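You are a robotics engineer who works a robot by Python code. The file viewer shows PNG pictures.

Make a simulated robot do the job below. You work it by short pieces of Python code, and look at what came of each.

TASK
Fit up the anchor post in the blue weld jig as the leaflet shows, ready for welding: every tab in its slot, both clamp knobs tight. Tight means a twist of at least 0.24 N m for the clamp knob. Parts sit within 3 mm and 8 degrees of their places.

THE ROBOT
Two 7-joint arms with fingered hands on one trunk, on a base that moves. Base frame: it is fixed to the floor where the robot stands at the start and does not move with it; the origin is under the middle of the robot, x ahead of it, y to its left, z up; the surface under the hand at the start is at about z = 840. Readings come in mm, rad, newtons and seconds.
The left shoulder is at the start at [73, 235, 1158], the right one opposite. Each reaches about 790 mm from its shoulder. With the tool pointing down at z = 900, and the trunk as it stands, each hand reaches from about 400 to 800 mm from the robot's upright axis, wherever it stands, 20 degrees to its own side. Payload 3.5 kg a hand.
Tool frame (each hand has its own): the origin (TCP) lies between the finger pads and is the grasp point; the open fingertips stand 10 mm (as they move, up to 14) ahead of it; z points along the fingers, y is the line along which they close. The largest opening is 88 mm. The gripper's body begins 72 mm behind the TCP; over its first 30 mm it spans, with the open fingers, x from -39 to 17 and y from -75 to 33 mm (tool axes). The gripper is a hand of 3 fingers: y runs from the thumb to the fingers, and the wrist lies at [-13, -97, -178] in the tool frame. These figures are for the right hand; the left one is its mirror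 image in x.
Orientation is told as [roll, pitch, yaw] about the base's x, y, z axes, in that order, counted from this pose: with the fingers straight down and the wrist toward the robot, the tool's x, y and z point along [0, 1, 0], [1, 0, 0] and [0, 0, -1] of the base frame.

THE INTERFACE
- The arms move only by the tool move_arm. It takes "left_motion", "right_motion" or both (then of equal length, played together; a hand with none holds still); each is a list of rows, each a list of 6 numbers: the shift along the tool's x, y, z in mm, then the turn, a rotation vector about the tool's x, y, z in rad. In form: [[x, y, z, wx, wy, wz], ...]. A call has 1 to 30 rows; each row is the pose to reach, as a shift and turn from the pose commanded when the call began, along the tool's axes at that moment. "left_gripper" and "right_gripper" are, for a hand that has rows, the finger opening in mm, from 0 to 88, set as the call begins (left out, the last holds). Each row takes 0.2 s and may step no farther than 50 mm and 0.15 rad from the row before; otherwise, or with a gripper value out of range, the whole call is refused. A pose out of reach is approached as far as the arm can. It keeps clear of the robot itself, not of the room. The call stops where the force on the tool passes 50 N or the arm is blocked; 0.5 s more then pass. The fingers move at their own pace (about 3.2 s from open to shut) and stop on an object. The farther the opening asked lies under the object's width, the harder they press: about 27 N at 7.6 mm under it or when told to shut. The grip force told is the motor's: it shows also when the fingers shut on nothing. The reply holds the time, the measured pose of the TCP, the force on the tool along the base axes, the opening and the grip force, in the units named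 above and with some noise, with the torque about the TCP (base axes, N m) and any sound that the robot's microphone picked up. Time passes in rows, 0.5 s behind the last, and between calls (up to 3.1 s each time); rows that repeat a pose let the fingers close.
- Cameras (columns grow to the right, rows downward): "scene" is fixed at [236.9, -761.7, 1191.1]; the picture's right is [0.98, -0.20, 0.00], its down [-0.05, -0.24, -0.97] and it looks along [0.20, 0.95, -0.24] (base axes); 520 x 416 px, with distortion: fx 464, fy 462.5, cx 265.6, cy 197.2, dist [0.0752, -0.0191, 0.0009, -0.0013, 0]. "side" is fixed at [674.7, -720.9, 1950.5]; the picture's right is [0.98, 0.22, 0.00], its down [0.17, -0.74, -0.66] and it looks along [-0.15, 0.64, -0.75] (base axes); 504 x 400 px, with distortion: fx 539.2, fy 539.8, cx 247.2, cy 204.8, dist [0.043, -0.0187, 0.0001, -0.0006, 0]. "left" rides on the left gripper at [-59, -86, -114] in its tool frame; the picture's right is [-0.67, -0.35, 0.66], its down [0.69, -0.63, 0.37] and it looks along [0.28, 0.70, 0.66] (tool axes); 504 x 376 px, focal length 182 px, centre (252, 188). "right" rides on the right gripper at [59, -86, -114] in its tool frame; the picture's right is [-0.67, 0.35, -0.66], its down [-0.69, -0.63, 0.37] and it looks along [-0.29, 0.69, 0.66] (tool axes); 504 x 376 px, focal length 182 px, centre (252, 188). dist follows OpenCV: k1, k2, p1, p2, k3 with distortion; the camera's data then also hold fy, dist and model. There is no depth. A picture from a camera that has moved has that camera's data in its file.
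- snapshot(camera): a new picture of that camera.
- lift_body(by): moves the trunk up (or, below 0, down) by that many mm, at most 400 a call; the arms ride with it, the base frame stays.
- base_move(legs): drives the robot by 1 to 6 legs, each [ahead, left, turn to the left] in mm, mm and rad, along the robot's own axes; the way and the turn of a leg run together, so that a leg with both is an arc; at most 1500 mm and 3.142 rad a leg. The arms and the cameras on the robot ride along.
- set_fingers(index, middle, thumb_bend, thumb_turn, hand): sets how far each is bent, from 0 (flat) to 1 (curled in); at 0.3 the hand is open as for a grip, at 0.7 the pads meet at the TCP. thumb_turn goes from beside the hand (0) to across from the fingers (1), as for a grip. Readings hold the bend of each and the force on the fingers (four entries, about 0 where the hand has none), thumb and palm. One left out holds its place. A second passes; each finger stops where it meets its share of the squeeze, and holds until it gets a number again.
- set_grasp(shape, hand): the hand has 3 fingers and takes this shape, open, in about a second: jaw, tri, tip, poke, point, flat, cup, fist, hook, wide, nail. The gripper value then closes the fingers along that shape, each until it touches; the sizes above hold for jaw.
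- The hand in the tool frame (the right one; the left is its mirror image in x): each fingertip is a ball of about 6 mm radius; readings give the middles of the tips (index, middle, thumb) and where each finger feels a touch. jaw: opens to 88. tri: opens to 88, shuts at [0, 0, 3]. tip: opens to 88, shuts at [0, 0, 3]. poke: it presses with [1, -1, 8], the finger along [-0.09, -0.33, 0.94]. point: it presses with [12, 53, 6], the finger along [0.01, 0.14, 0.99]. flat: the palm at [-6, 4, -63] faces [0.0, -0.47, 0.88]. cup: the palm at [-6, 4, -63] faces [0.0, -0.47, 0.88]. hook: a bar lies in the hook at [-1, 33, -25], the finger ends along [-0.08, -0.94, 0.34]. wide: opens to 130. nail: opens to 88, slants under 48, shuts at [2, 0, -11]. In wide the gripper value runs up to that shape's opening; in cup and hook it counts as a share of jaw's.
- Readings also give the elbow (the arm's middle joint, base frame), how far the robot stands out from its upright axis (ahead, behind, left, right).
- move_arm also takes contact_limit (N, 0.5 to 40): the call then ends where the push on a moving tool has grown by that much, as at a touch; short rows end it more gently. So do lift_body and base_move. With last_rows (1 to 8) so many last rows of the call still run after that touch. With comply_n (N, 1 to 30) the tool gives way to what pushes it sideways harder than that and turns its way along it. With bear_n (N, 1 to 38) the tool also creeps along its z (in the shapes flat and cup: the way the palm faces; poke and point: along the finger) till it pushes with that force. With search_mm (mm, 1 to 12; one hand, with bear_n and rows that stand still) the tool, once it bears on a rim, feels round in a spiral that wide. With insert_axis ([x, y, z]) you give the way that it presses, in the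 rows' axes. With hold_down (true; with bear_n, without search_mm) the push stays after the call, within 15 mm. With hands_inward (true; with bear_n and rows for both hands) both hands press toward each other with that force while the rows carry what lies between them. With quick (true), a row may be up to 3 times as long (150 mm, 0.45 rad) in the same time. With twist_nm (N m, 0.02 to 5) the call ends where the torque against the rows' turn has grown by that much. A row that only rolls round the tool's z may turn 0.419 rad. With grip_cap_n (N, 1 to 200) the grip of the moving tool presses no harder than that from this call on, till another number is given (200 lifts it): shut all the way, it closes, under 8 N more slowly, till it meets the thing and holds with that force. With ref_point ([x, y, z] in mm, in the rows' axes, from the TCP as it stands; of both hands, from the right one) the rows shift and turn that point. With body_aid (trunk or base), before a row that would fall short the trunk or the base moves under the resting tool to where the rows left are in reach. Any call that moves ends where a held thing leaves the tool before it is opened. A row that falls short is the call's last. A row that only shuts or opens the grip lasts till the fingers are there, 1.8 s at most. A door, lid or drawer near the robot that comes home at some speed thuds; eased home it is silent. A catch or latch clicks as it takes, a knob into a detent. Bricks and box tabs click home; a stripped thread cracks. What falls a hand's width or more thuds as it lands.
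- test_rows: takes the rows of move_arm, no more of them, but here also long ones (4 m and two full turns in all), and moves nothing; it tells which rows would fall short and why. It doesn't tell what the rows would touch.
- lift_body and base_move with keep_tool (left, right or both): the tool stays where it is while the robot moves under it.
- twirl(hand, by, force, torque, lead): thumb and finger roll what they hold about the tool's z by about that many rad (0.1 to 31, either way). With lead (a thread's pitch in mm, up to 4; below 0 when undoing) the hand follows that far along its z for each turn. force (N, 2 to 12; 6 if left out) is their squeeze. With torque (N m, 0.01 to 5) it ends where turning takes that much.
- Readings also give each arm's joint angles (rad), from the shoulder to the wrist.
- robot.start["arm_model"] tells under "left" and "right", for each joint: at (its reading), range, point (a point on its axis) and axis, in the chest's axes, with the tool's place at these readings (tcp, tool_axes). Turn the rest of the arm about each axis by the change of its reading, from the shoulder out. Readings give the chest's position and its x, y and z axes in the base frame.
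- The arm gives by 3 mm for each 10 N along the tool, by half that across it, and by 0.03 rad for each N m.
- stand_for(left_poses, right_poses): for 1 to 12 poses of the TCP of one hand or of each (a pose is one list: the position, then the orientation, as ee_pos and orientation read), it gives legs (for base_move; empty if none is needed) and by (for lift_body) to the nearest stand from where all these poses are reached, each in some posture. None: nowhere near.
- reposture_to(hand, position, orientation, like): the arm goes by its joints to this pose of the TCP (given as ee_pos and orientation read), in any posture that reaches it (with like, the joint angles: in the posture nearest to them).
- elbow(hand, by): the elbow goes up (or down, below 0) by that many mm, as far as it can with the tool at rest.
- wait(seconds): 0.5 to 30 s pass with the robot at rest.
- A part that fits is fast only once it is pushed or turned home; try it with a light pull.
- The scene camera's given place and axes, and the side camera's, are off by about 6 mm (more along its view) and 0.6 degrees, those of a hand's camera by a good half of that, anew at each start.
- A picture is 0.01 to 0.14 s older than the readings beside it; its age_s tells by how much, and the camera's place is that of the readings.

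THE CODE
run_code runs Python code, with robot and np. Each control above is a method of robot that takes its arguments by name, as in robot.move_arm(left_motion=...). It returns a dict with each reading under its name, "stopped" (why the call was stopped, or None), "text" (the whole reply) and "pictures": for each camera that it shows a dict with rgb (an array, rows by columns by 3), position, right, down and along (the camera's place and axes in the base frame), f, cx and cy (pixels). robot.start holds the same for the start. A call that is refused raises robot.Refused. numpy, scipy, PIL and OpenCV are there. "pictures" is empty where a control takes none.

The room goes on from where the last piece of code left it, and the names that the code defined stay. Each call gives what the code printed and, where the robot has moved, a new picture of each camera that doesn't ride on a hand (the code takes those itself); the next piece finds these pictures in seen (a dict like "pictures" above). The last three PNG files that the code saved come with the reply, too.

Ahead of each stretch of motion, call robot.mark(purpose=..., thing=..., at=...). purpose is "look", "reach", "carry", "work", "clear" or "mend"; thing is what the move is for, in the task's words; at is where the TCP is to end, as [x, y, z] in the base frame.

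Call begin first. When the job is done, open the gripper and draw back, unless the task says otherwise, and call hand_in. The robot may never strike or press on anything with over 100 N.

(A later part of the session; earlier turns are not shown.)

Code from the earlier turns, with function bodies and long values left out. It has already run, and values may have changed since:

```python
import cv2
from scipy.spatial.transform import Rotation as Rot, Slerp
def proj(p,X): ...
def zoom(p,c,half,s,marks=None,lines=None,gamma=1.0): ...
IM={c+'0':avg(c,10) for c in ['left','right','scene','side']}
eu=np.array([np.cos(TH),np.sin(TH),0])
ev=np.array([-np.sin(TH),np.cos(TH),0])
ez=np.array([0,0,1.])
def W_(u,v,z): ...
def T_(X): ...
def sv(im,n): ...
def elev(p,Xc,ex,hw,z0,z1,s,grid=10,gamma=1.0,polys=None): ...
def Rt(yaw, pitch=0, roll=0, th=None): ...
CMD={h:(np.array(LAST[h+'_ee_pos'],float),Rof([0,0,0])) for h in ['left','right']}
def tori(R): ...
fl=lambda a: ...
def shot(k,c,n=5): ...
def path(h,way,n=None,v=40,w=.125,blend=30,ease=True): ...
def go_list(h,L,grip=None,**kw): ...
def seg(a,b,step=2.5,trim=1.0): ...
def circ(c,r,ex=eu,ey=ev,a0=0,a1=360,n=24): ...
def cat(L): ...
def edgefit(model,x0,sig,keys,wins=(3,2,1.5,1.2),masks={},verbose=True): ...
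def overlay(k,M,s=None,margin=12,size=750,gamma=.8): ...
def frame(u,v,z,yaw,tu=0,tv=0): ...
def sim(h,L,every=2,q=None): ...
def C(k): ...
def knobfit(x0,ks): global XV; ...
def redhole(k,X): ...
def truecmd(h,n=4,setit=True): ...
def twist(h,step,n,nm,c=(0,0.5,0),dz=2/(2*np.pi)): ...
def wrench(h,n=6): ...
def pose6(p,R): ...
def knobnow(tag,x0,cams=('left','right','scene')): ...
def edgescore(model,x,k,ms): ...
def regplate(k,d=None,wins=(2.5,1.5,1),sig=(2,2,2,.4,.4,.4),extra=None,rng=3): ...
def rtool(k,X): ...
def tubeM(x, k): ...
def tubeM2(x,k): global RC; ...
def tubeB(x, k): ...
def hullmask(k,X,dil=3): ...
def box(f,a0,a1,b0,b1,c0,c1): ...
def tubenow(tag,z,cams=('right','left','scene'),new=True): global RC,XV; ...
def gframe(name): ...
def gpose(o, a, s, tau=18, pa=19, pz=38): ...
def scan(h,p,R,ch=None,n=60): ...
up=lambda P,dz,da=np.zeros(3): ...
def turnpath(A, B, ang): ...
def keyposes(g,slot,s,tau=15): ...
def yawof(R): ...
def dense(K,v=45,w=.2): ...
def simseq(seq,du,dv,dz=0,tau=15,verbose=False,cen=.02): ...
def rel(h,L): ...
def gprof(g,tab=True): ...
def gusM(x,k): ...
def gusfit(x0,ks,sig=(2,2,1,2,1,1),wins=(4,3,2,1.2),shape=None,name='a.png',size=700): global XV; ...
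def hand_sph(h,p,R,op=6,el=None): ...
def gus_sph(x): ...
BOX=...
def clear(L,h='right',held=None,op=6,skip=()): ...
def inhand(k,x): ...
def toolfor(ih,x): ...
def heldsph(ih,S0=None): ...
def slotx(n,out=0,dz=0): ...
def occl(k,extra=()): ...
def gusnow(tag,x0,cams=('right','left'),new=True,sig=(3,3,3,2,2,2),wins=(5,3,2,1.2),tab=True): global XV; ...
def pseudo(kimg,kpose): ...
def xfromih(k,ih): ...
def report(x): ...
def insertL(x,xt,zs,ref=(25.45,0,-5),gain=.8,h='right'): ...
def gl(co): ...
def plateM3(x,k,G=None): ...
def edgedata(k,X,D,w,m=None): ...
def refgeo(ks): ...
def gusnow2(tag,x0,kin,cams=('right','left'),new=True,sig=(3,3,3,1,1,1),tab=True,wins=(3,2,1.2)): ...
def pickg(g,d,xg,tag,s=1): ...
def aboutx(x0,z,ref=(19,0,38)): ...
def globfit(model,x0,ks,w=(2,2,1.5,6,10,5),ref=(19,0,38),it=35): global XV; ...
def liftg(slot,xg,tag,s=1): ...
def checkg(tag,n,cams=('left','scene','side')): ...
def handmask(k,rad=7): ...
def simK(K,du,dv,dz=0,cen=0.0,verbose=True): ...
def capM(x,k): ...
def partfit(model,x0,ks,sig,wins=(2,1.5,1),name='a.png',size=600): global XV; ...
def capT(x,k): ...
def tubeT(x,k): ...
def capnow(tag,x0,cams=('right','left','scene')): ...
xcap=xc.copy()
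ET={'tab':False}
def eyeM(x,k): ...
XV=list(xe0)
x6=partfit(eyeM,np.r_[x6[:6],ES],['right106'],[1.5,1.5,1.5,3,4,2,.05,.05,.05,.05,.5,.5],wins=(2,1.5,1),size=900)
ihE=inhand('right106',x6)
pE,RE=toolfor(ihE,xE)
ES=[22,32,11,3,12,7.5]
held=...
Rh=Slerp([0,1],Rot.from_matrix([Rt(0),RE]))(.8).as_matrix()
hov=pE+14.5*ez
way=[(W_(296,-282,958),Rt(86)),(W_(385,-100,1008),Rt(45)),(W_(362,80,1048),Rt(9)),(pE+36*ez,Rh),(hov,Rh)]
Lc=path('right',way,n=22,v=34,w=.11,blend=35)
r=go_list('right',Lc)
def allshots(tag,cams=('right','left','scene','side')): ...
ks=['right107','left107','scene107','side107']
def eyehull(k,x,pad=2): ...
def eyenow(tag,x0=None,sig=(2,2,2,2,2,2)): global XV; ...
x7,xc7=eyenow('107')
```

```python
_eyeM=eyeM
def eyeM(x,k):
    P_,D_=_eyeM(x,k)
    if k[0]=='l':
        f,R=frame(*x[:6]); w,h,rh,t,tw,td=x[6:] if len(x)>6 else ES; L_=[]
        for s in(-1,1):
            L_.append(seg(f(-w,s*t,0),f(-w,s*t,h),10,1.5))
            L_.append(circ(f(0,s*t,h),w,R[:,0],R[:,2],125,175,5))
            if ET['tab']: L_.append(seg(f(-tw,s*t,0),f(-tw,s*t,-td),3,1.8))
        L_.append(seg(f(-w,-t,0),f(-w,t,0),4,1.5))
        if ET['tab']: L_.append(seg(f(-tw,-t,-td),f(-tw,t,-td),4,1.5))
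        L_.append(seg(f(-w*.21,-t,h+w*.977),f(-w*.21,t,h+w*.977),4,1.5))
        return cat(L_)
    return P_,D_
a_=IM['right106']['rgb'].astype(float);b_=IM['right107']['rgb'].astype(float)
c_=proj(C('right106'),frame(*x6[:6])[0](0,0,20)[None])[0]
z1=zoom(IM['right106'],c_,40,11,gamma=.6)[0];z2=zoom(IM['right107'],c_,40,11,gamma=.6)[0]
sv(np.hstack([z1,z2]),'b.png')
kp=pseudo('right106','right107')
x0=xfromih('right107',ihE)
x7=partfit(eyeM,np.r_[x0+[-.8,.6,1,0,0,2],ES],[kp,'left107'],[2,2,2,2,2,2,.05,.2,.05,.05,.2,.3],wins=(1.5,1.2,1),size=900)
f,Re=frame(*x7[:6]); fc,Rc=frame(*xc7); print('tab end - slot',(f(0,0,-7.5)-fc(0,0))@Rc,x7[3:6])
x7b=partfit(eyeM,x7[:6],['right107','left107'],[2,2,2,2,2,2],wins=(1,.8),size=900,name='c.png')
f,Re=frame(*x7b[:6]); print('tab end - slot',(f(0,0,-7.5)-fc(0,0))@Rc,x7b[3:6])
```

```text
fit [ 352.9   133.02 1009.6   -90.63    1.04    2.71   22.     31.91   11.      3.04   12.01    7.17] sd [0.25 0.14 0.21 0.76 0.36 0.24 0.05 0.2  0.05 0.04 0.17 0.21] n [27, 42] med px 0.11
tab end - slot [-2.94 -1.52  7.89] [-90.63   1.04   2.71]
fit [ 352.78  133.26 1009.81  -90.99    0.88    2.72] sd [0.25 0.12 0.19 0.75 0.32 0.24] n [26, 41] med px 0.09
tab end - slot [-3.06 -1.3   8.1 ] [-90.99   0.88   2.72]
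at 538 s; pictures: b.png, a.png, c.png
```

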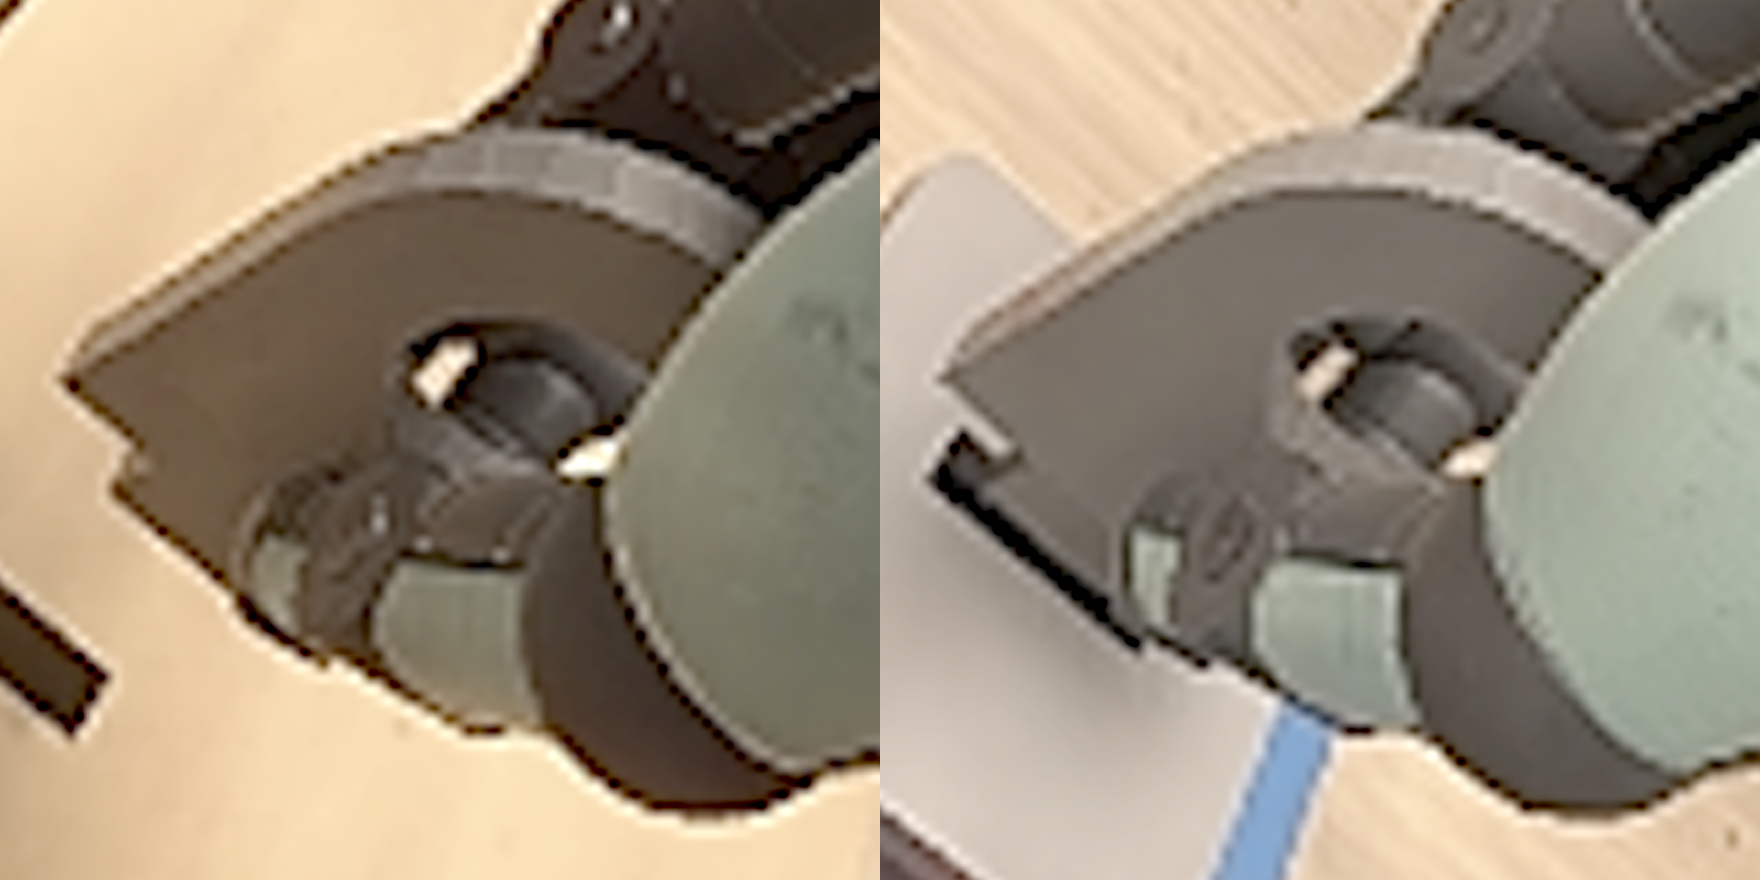

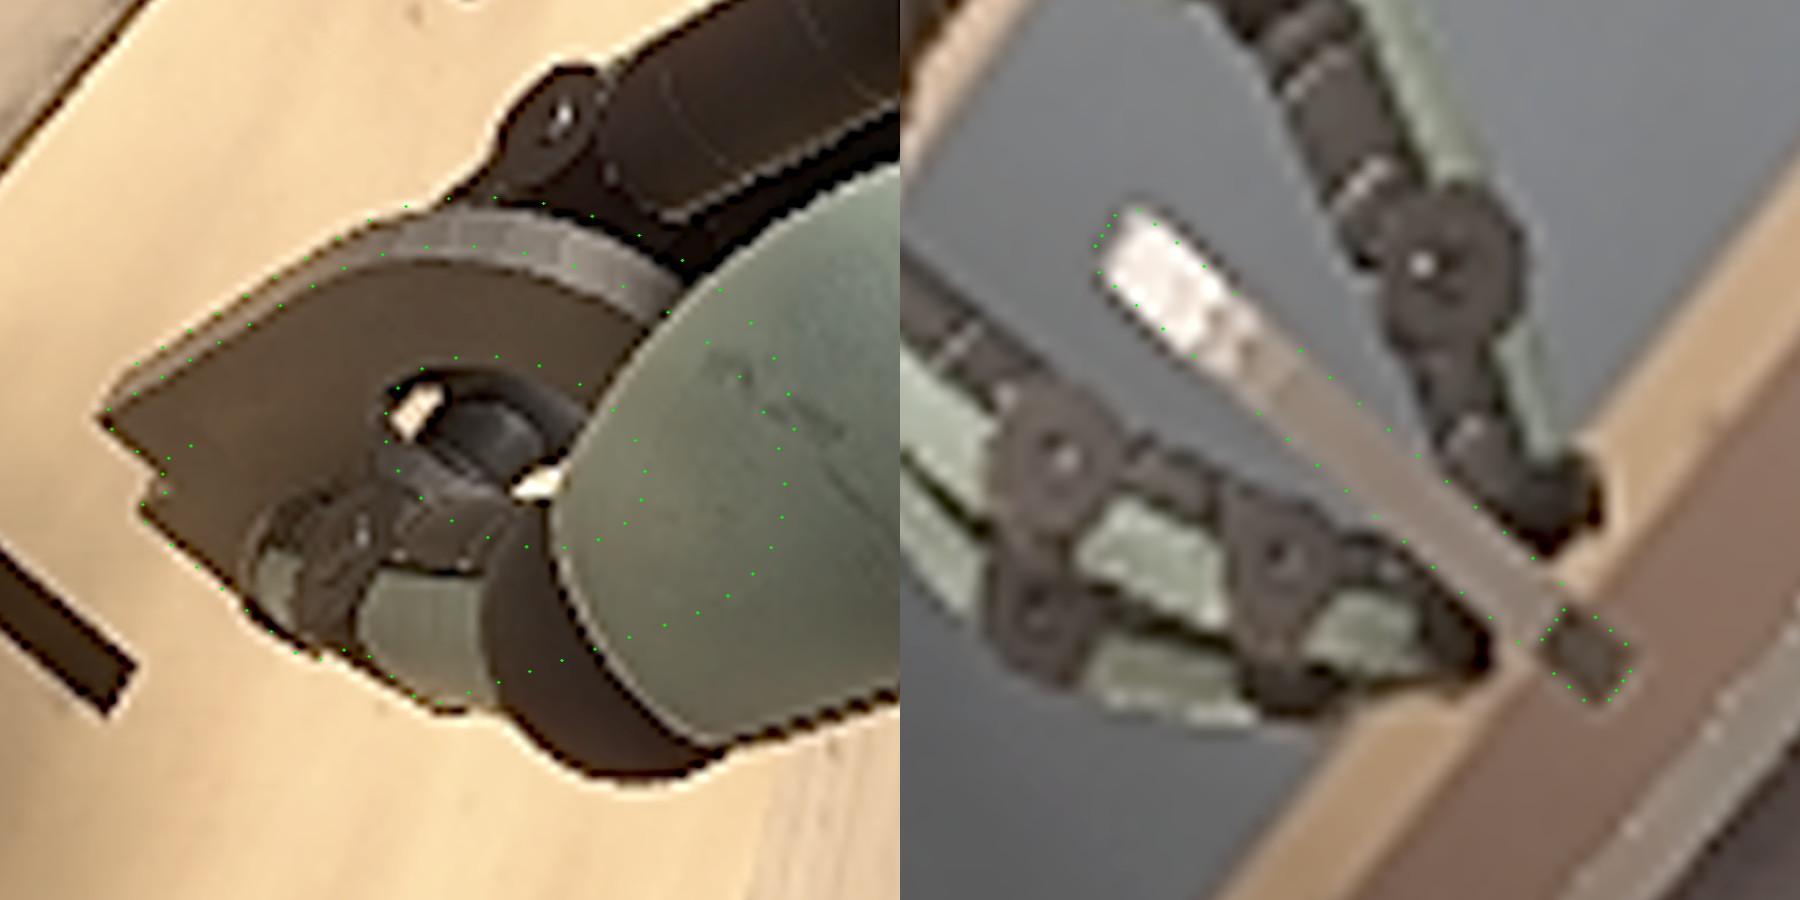

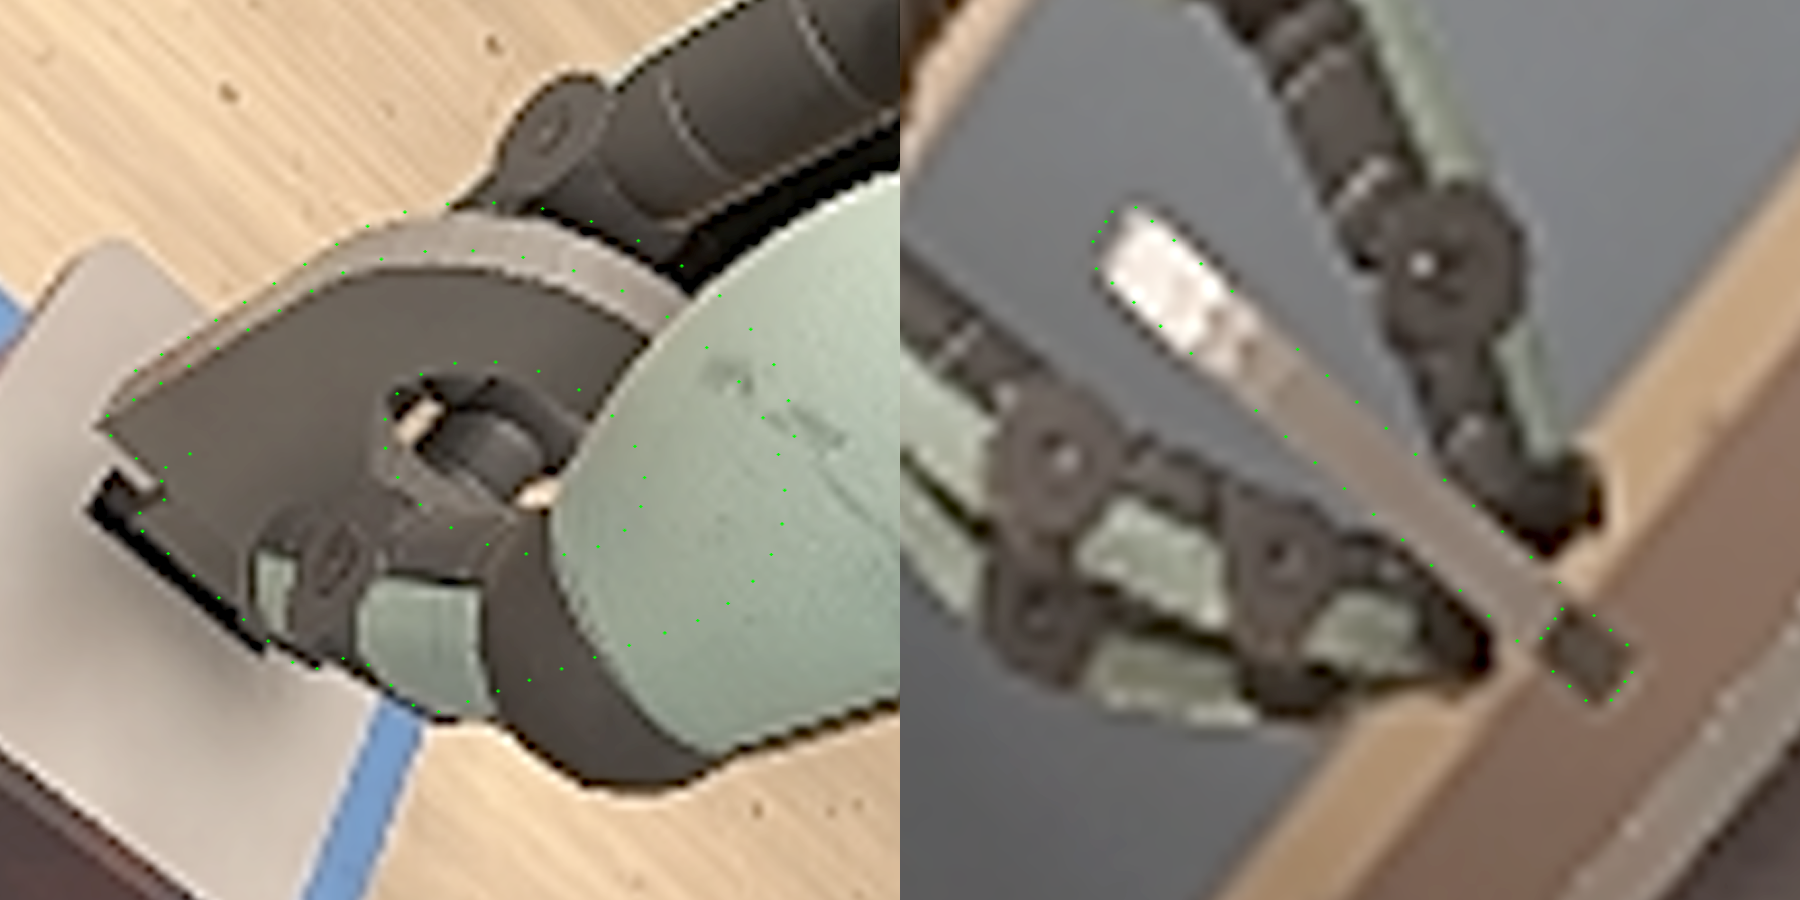

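```python
_,o_=zoom(IM['right106'],c_,40,11)
pl=np.array([(215,600),(228,545),(262,478),(365,440),(455,465),(555,480),(590,465),(625,372),(728,228),(870,115),(1400,115),(1400,1200),(215,1200)])/11+o_
TM=np.zeros(IM['right106']['rgb'].shape[:2],np.uint8); cv2.fillPoly(TM,[pl.round().astype(np.int32)],1); TM=TM>0
def efit(x0,ks,sig,wins=(2,1.5,1),name='a.png'):
    global XV
    XV=list(x0); x=edgefit(eyeM,np.array(x0),sig,ks,wins=wins,masks={k:TM for k in ks if k[0]=='r'})
    if name: sv(np.hstack([overlay(k,eyeM(x,k),size=1800//max(2,len(ks)),gamma=.7) for k in ks]),name)
    return x
x7=efit(np.r_[x7[:6],22,30.3,11,3,12,7.2],[kp,'left107'],[2,2,2,2,2,2,.5,1.5,.5,.05,.3,.5])
f,Re=frame(*x7[:6]); print('tab end - slot',(f(0,0,-x7[11])-fc(0,0))@Rc,x7[3:6])
x7b=efit(x7,['right107','left107'],[2,2,2,2,2,2,.5,1.5,.5,.05,.3,.5],wins=(1,.8),name='c.png')
f,Re=frame(*x7b[:6]); print('tab end - slot',(f(0,0,-x7b[11])-fc(0,0))@Rc,x7b[3:6])
```

```text
fit [ 353.04  132.94 1009.65  -90.25    0.85    2.64   22.06   29.97   10.77    3.05   12.02    7.03] sd [0.18 0.24 0.22 0.56 0.33 0.22 0.22 0.3  0.21 0.04 0.24 0.25] n [47, 45] med px 0.1
tab end - slot [-2.77 -1.63  8.41] [-90.25   0.85   2.64]
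fit [ 352.61  133.32 1009.65  -91.39    0.81    2.76   21.94   30.07   10.65    3.1    12.05    7.08] sd [0.18 0.22 0.21 0.55 0.33 0.21 0.2  0.28 0.19 0.04 0.23 0.23] n [46, 45] med px 0.09
tab end - slot [-3.22 -1.25  8.37] [-91.39   0.81   2.76]
at 538 s; pictures: a.png, c.png
```

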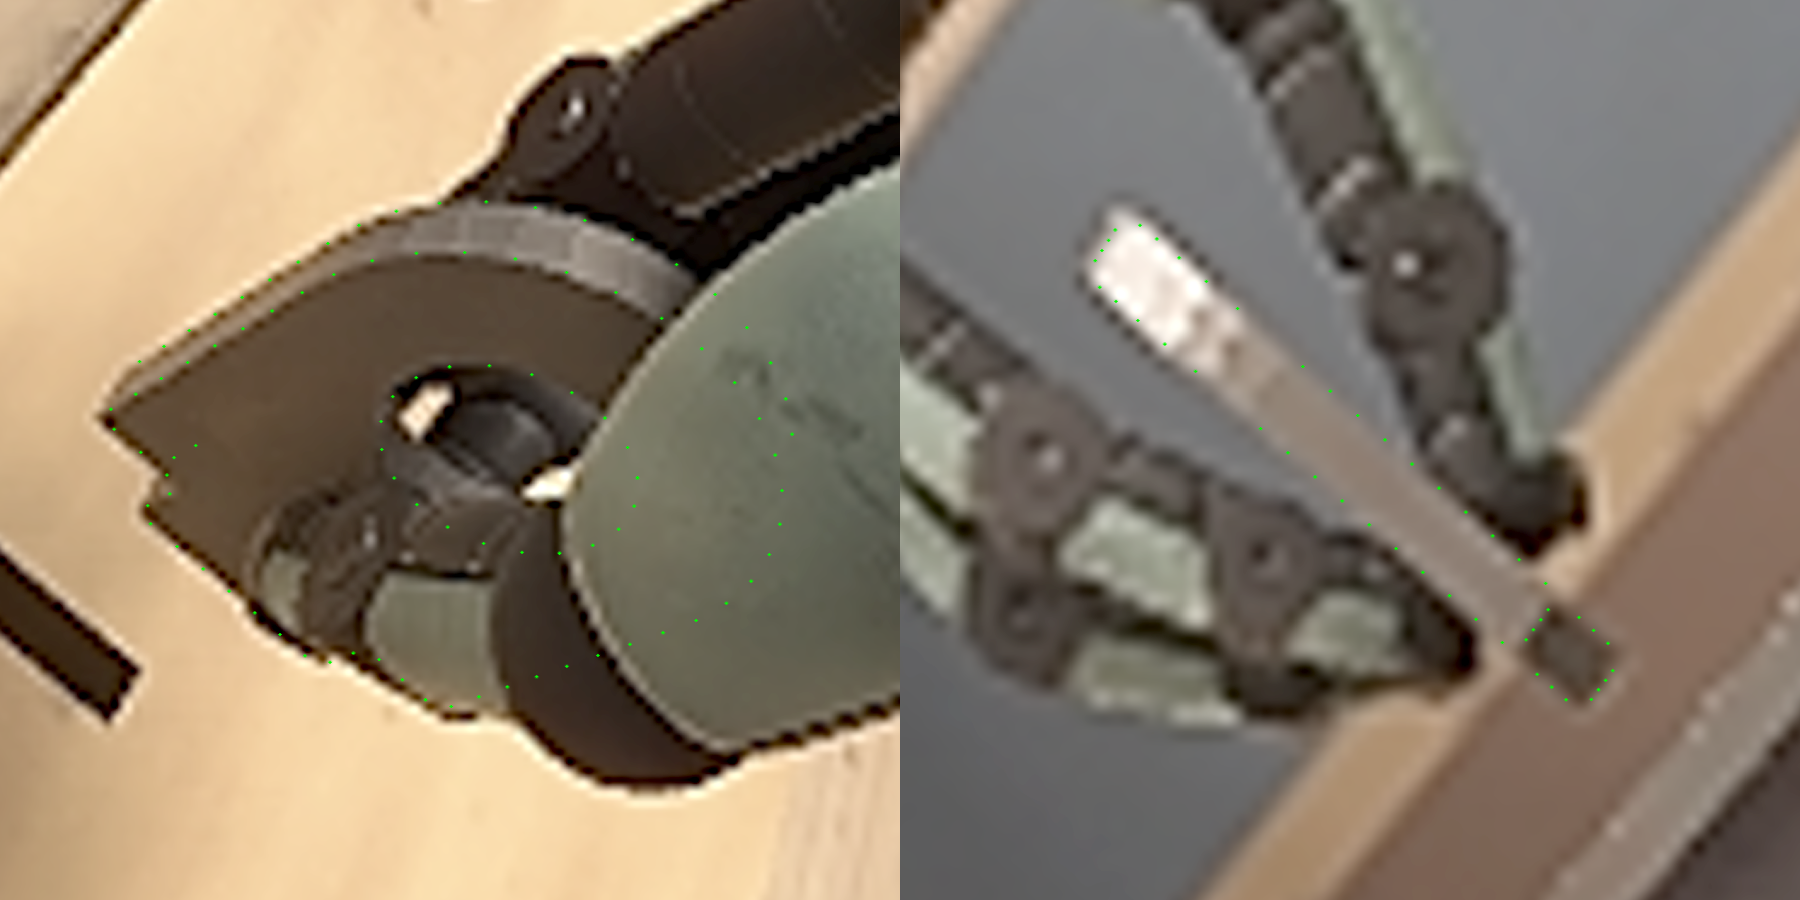

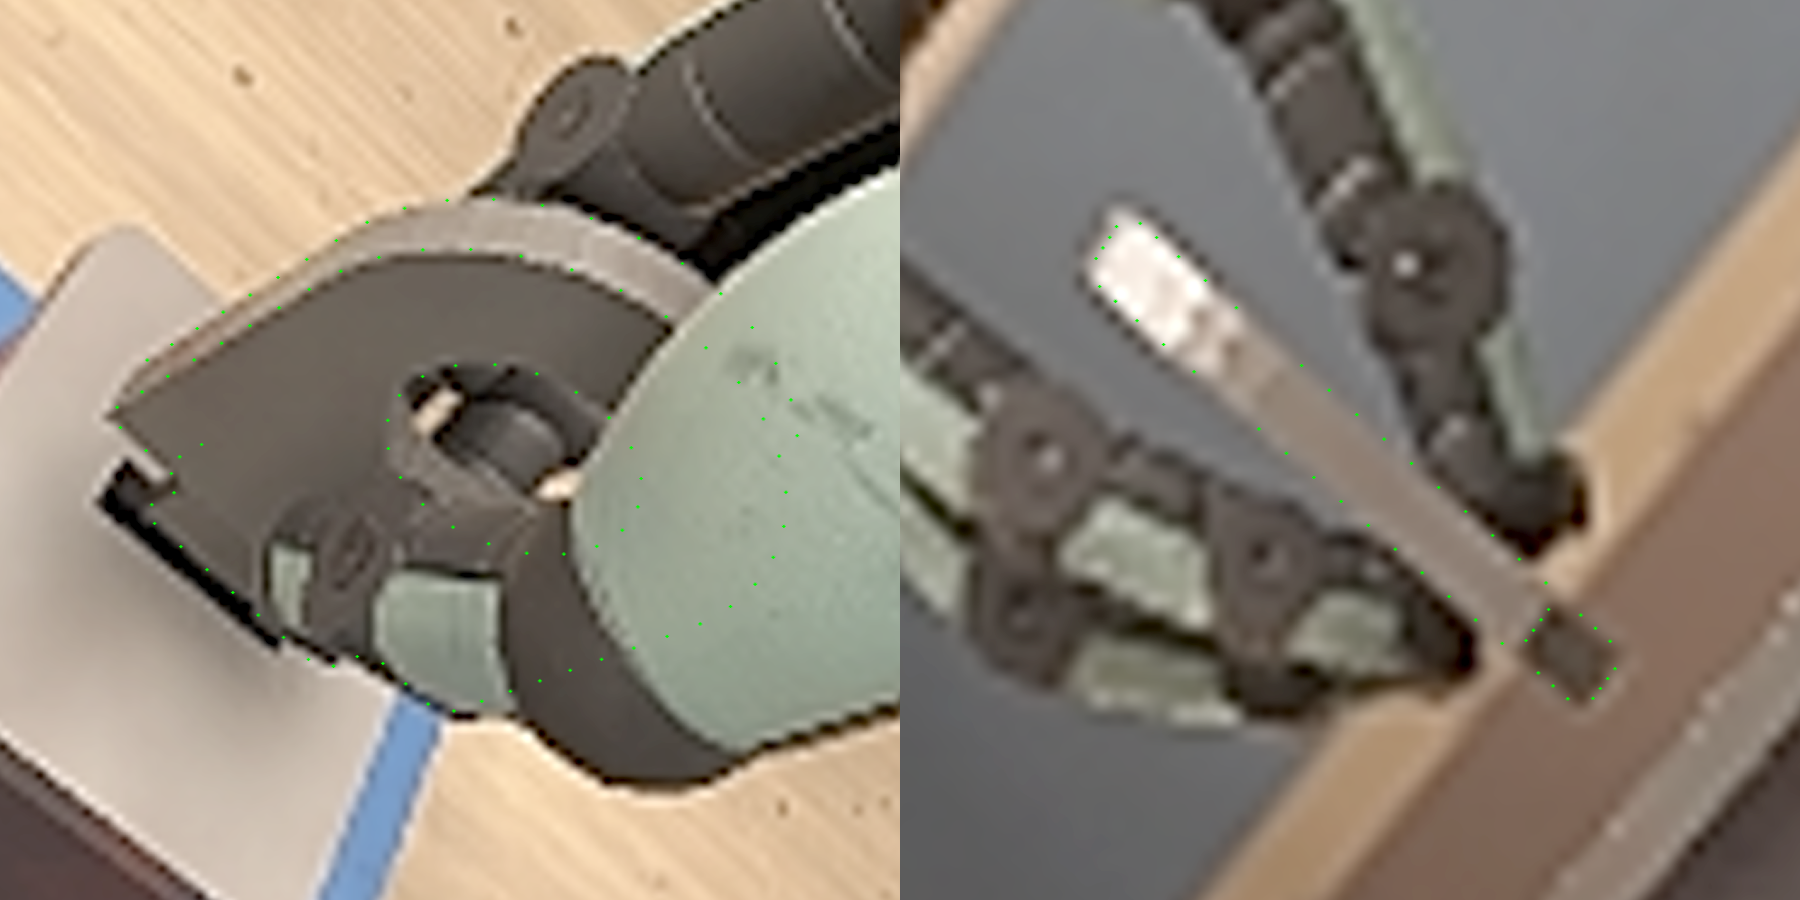

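```python
ES=[22,30,10.8,3.05,12,7.05]
xm=(x7[:6]+x7b[:6])/2; ihE=inhand('right107',xm)
xcap=np.r_[xc7[:4],0,0]
xE=np.r_[xcap[:3],xcap[3]-90,0,0]
Lf=insertL(xm,xE,[12.5,10.5,9],ref=(0,0,-7),gain=.9)
print([(T_(p).round(1),tori(R_)) for p,R_ in Lf])
robot.mark(purpose='carry',thing='eye',at=fl(Lf[-1][0]-9*ez))
r=go_list('right',Lf)
def eyenow(tag,x0=None):
    global XV
    allshots(tag,('right','left'))
    kr,kl='right'+tag,'left'+tag
    if x0 is None: x0=xfromih(kr,ihE); print('from hold',x0)
    x=efit(x0,[kr,kl],[1.5,1.5,1.5,.7,1,1],wins=(1.5,1,.8))
    xp=efit(x,[pseudo('right106',kr),kl],[1.5,1.5,1.5,.7,1,1],wins=(1.2,1),name=None)
    XV=list(xcap[:6]); xc=edgefit(capM,np.array(xcap[:6]),[1,1,.5,.6,.3,.3],[kr,kl],wins=(2,1.5,1),masks={k:(TM if k[0]=='r' else False)|eyehull(k,x,5) for k in(kr,kl)})
    fc,Rc=frame(*xc)
    for n_,y in(('live',x),('clean',xp)): print(n_,'tab end - slot (u,v,z)',(frame(*y)[0](0,0,-7)-fc(0,0))@Rc,'yaw diff %.2f'%(y[3]+90-xc[3]),'tilts',y[4:6])
    sv(np.hstack([elev(C(kl),W_(xc[0],xc[1]+12,0),-eu,38,975,1065,10),overlay(kr,capM(xc,kr),size=900,gamma=.7)]),'c.png')
    return x,xp,xc
x8,xp8,xc8=eyenow('108')
```

```text
[(array([ 356.4,  136.6, 1020.7]), array([ 0.57, -4.28, -0.93])), (array([ 356.4,  136.6, 1018.7]), array([ 0.57, -4.28, -0.93])), (array([ 356.4,  136.6, 1017.2]), array([ 0.57, -4.28, -0.93]))]
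t 539.8 stopped: None
  > right_touch: [[6.3, 1.0, 3.6], [-8.4, 1.3, 2.9], [1.1, -4.5, 1.4]]
  > right joints allow a turn about the tool's z of: [0.698, -2.967]
right uvz [ 356.49  136.19 1017.1 ] cmd [ 356.38  136.55 1017.2 ] rpy [ 0.42 -4.39 -0.89] F [ 0.49 -0.78 -1.  ] T [ 0.01 -0.01 -0.04]
   open 3.3 grip 10.7 ff [5.9, 4.2, 0.0, 0.1, 10.0, 0.0] tips [[6.7, 4.8, 2.8], [-7.0, 5.3, 2.7], [-0.2, -9.2, 1.9]] q [1.878, 0.443, -1.339, 2.072, 1.845, -2.199, 2.791] elb [ 337. -148. 1223.]
fit [356.06 135.26 876.81  -0.27   0.04   0.03] sd [0.05 0.08 0.15 0.05 0.09 0.09] n [91] med px 0.09
fit [354.26 134.35 879.26  -0.17   0.16   0.01] sd [0.2  0.46 0.16 0.1  0.13 0.08] n [79] med px 0.09
from hold [ 356.37  135.34 1004.44  -90.26   -0.16    0.27]
fit [ 356.1   135.08 1004.38  -89.9    -0.53    0.15] sd [0.15 0.12 0.11 0.42 0.28 0.18] n [46, 45] med px 0.1
fit [ 356.47  135.17 1004.53  -89.11   -0.8    -0.03] sd [0.15 0.11 0.11 0.42 0.28 0.18] n [49, 45] med px 0.11
fit [355.75 134.66 994.     0.03  -0.05  -0.05] sd [0.1  0.06 0.15 0.19 0.26 0.21] n [51, 25] med px 0.09
live tab end - slot (u,v,z) [0.34 0.36 3.37] yaw diff 0.07 tilts [-0.53  0.15]
clean tab end - slot (u,v,z) [0.74 0.41 3.53] yaw diff 0.86 tilts [-0.8  -0.03]
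at 540 s; pictures: scene, side, a.png, c.png
```

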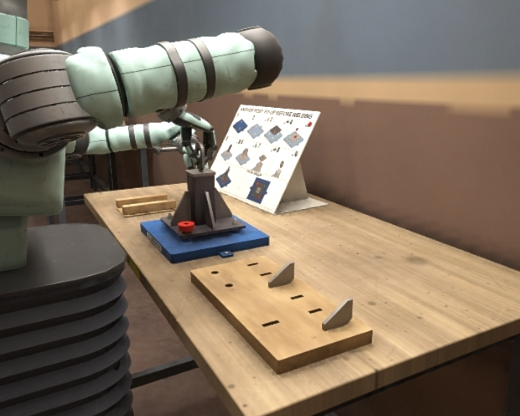

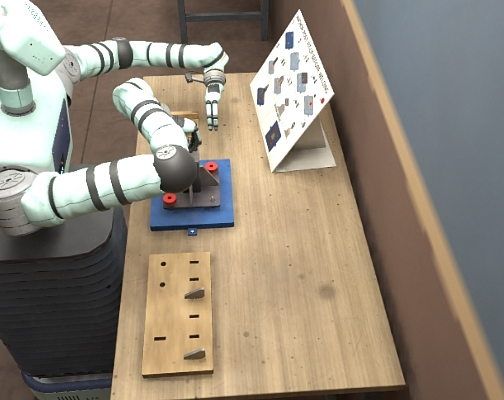

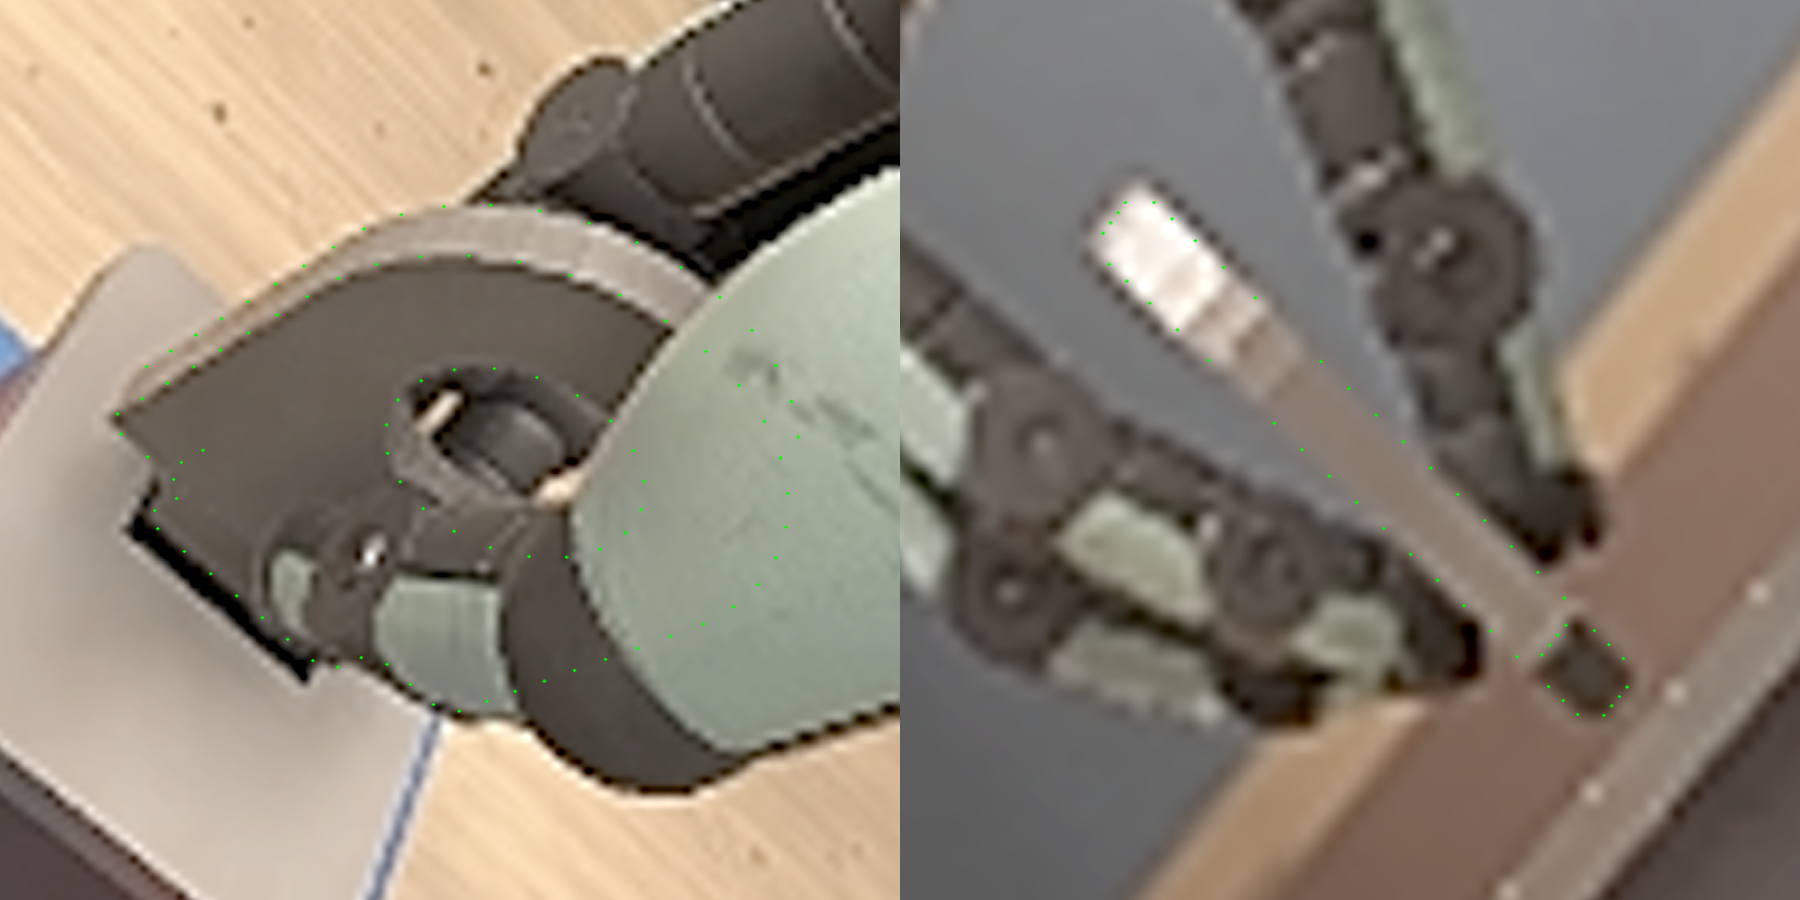

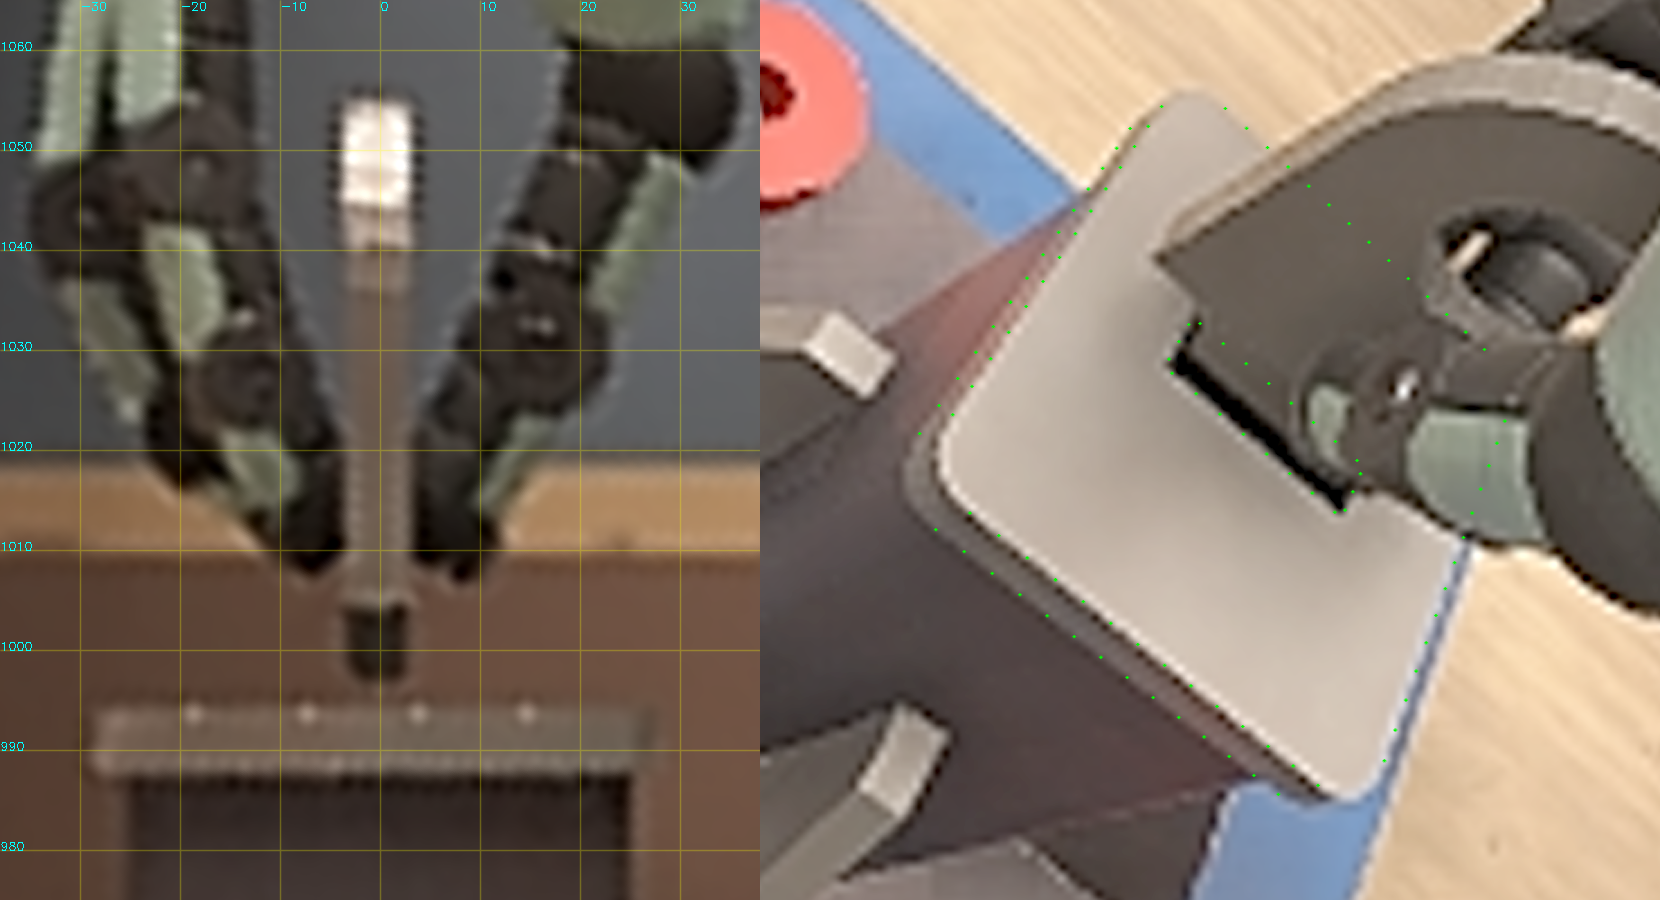

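```python
p0,R_=CMD['right']
Li=[(p0-.25*eu-.3*ev-d*ez,R_) for d in(1.3,2.6,3.9,5.2,6.8,8.4,9.8,11,12)]
robot.mark(purpose='carry',thing='eye',at=fl(Li[-1][0]))
r=go_list('right',Li,contact_limit=4)
truecmd('right')
allshots('109',('right','left'))
ET['tab']=False
x0=xfromih('right109',ihE); print(x0)
x9=efit(x0,['right109','left109'],[1.5,1.5,1.5,.7,1,1],wins=(1.5,1,.8)); print(x9-xE)
sv(elev(C('left109'),W_(xc8[0],xc8[1]+22,0),-eu,38,975,1065,10),'c.png')
```

```text
t 541.9 stopped: None
  > right_touch: [[7.8, 1.6, 3.7], [-8.7, 0.8, 2.3], [0.4, -5.2, 2.1]]
  > right joints allow a turn about the tool's z of: [0.175, -2.967]
right uvz [ 356.79  135.9  1007.82] cmd [ 356.13  136.25 1005.2 ] rpy [ 0.49 -4.45 -0.87] F [ 0.13 -0.25  0.1 ] T [ 0.   -0.03 -0.01]
   open 2.0 grip 11.4 ff [5.9, 4.1, 0.0, 0.0, 9.2, 0.0] tips [[6.6, 3.7, 2.4], [-7.8, 5.3, 1.7], [-0.2, -9.2, 1.9]] q [1.862, 0.435, -1.358, 2.077, 1.815, -2.192, 2.803] elb [ 343. -145. 1217.]
right true cmd [ 356.42  136.1  1005.34] [ 0.57 -4.29 -0.93] rms 0.14 | mine [ 356.13  136.25 1005.2 ] [ 0.57 -4.28 -0.93]
fit [357.6  135.28 878.06  -0.26   0.06   0.02] sd [0.05 0.08 0.15 0.05 0.09 0.09] n [85] med px 0.09
fit [354.3  134.42 879.27  -0.2    0.16   0.  ] sd [0.2  0.46 0.16 0.1  0.13 0.08] n [79] med px 0.09
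[355.17 135.07 993.91 -90.24  -0.12   0.22]
fit [355.08 134.87 994.13 -90.32   0.47  -1.95] sd [0.21 0.14 0.14 0.49 0.38 0.3 ] n [34, 25] med px 0.09
[-0.43  0.27 -0.08 -0.1   0.47 -1.95]
at 542 s; pictures: scene, side, a.png, c.png
```

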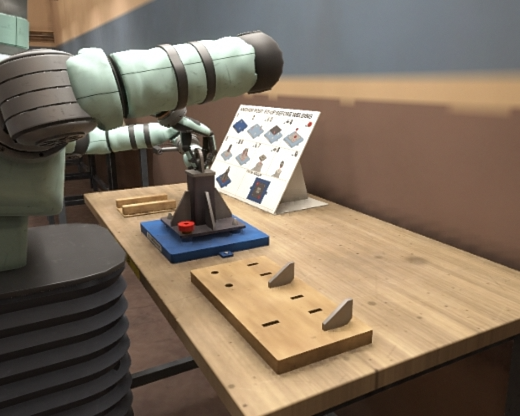

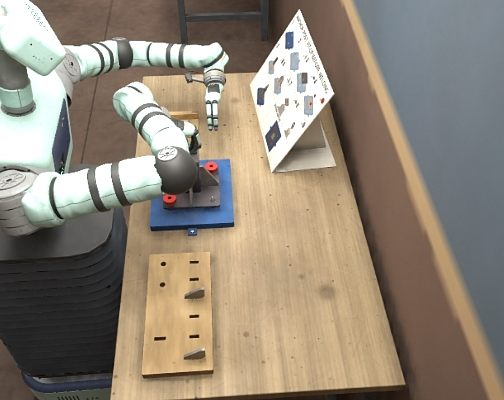

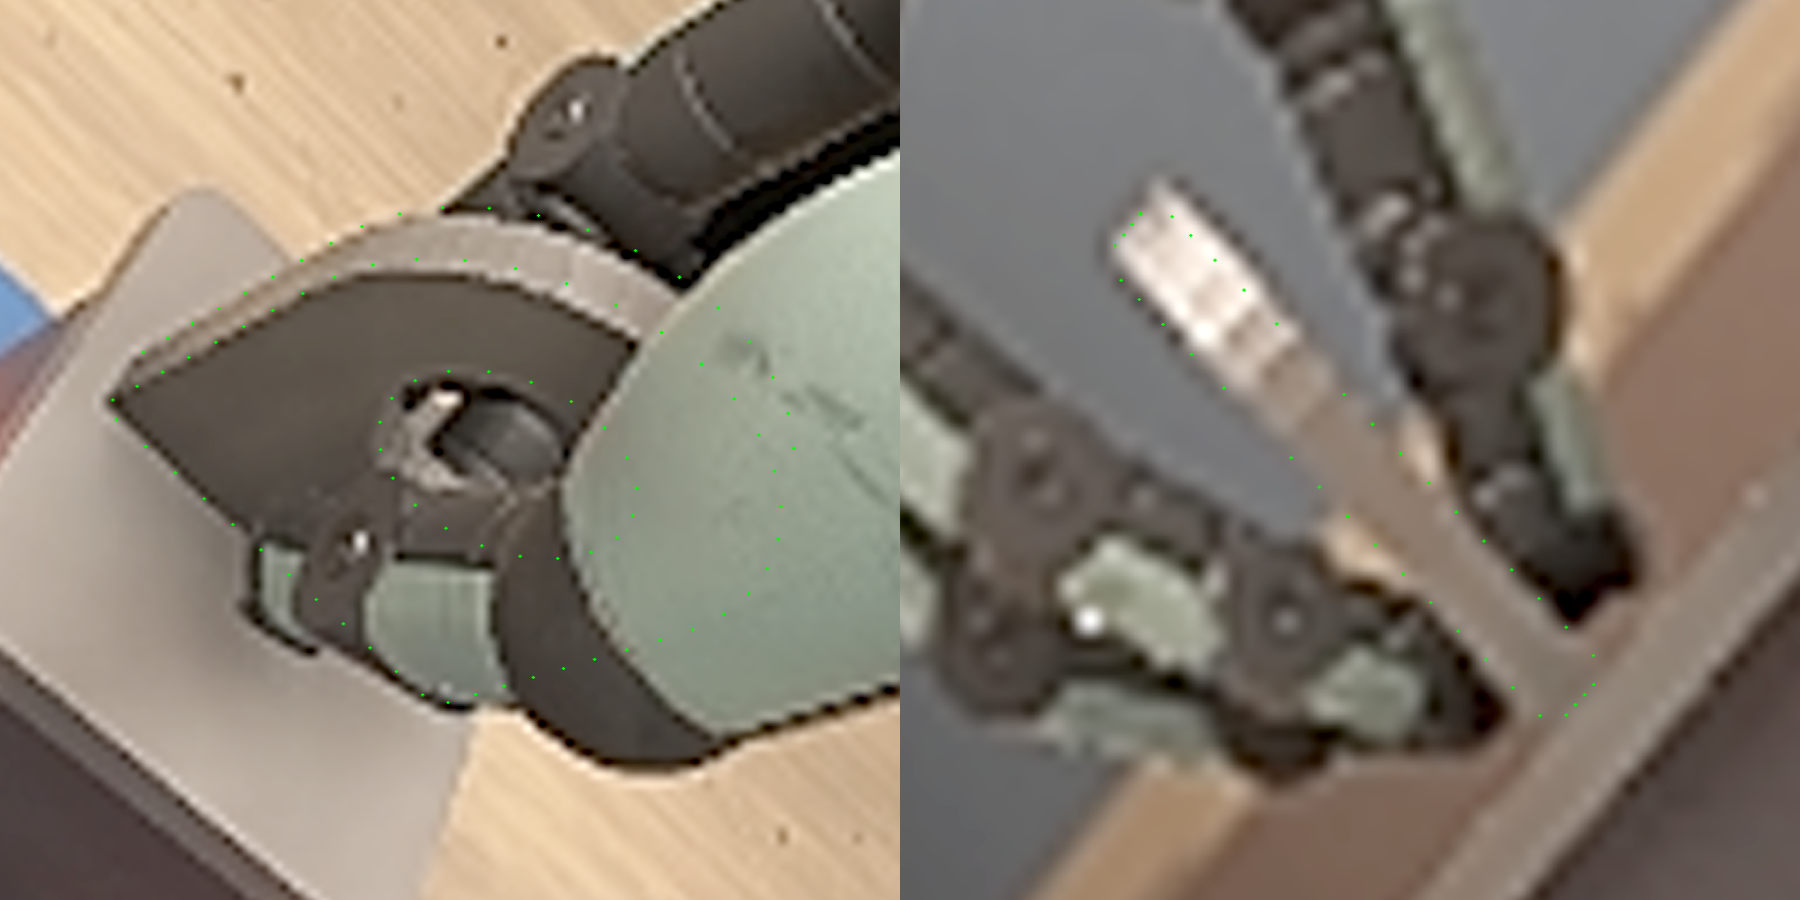

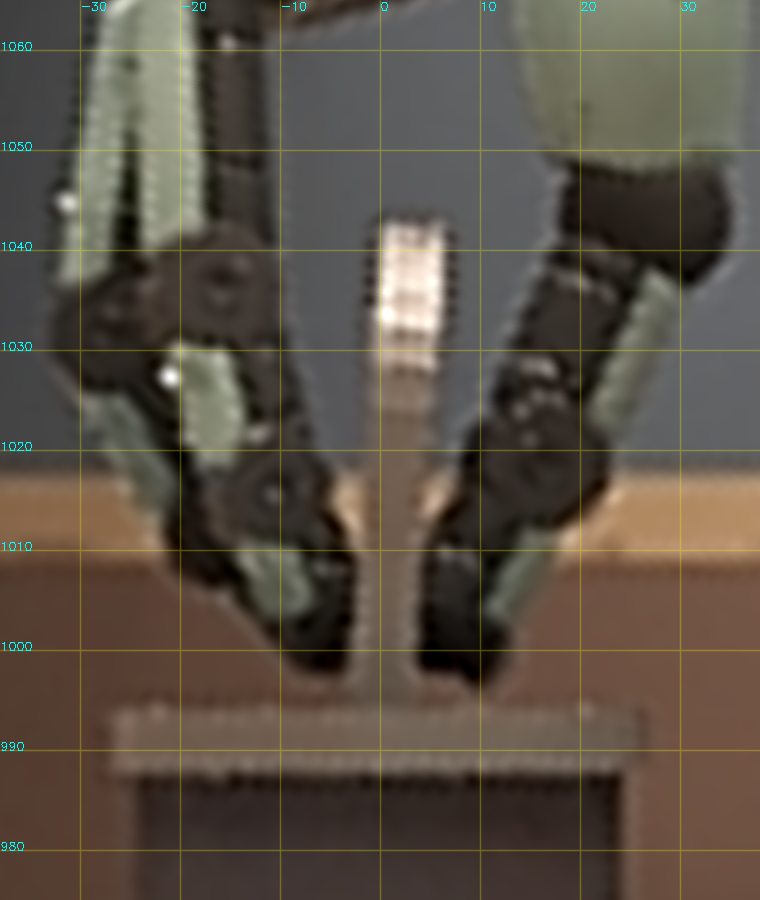

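```python
p0,R_=CMD['right']
robot.mark(purpose='clear',thing='eye',at=fl(W_(375,-70,1070)))
r=go_list('right',[(p0,R_)],grip=26)
allshots('110',('right','left'))
x0=xE.copy()
x10=efit(x0,['right110','left110'],[1.5,1.5,1.5,1,1.5,3],wins=(2,1.5,1,.8)); print(x10-xE)
sv(elev(C('left110'),W_(xc8[0],xc8[1]+22,0),-eu,38,975,1065,10),'c.png')
```

```text
t 543.5 stopped: None
  > left_mean force: [0.14, 0.05, 0.02]
  > right_mean force: [0.13, -0.05, 0.25]
  > right joints allow a turn about the tool's z of: [0.175, -2.967]
right uvz [ 356.53  135.88 1007.61] cmd [ 356.42  136.1  1005.34] rpy [ 0.46 -4.42 -0.88] F [ 0.1  -0.35  0.4 ] T [-0.02 -0.04 -0.01]
   open 24.3 grip 0.1 ff [0.1, 0.1, 0.0, 0.0, 0.1, 0.0] tips [[6.4, 17.9, 3.8], [-7.8, 18.9, 4.3], [0.0, -19.7, 2.8]] q [1.862, 0.435, -1.358, 2.077, 1.817, -2.192, 2.803] elb [ 343. -145. 1217.]
fit [357.59 135.24 877.89  -0.25   0.03  -0.01] sd [0.05 0.08 0.14 0.05 0.09 0.09] n [86] med px 0.08
fit [354.29 134.28 879.19  -0.16   0.16   0.02] sd [0.2  0.47 0.16 0.1  0.13 0.08] n [79] med px 0.1
fit [355.39 134.71 993.9  -90.73   0.11  -0.14] sd [0.22 0.14 0.12 0.5  0.33 0.22] n [44, 37] med px 0.09
[-0.11  0.1  -0.31 -0.52  0.11 -0.14]
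at 544 s; pictures: scene, side, a.png, c.png
```

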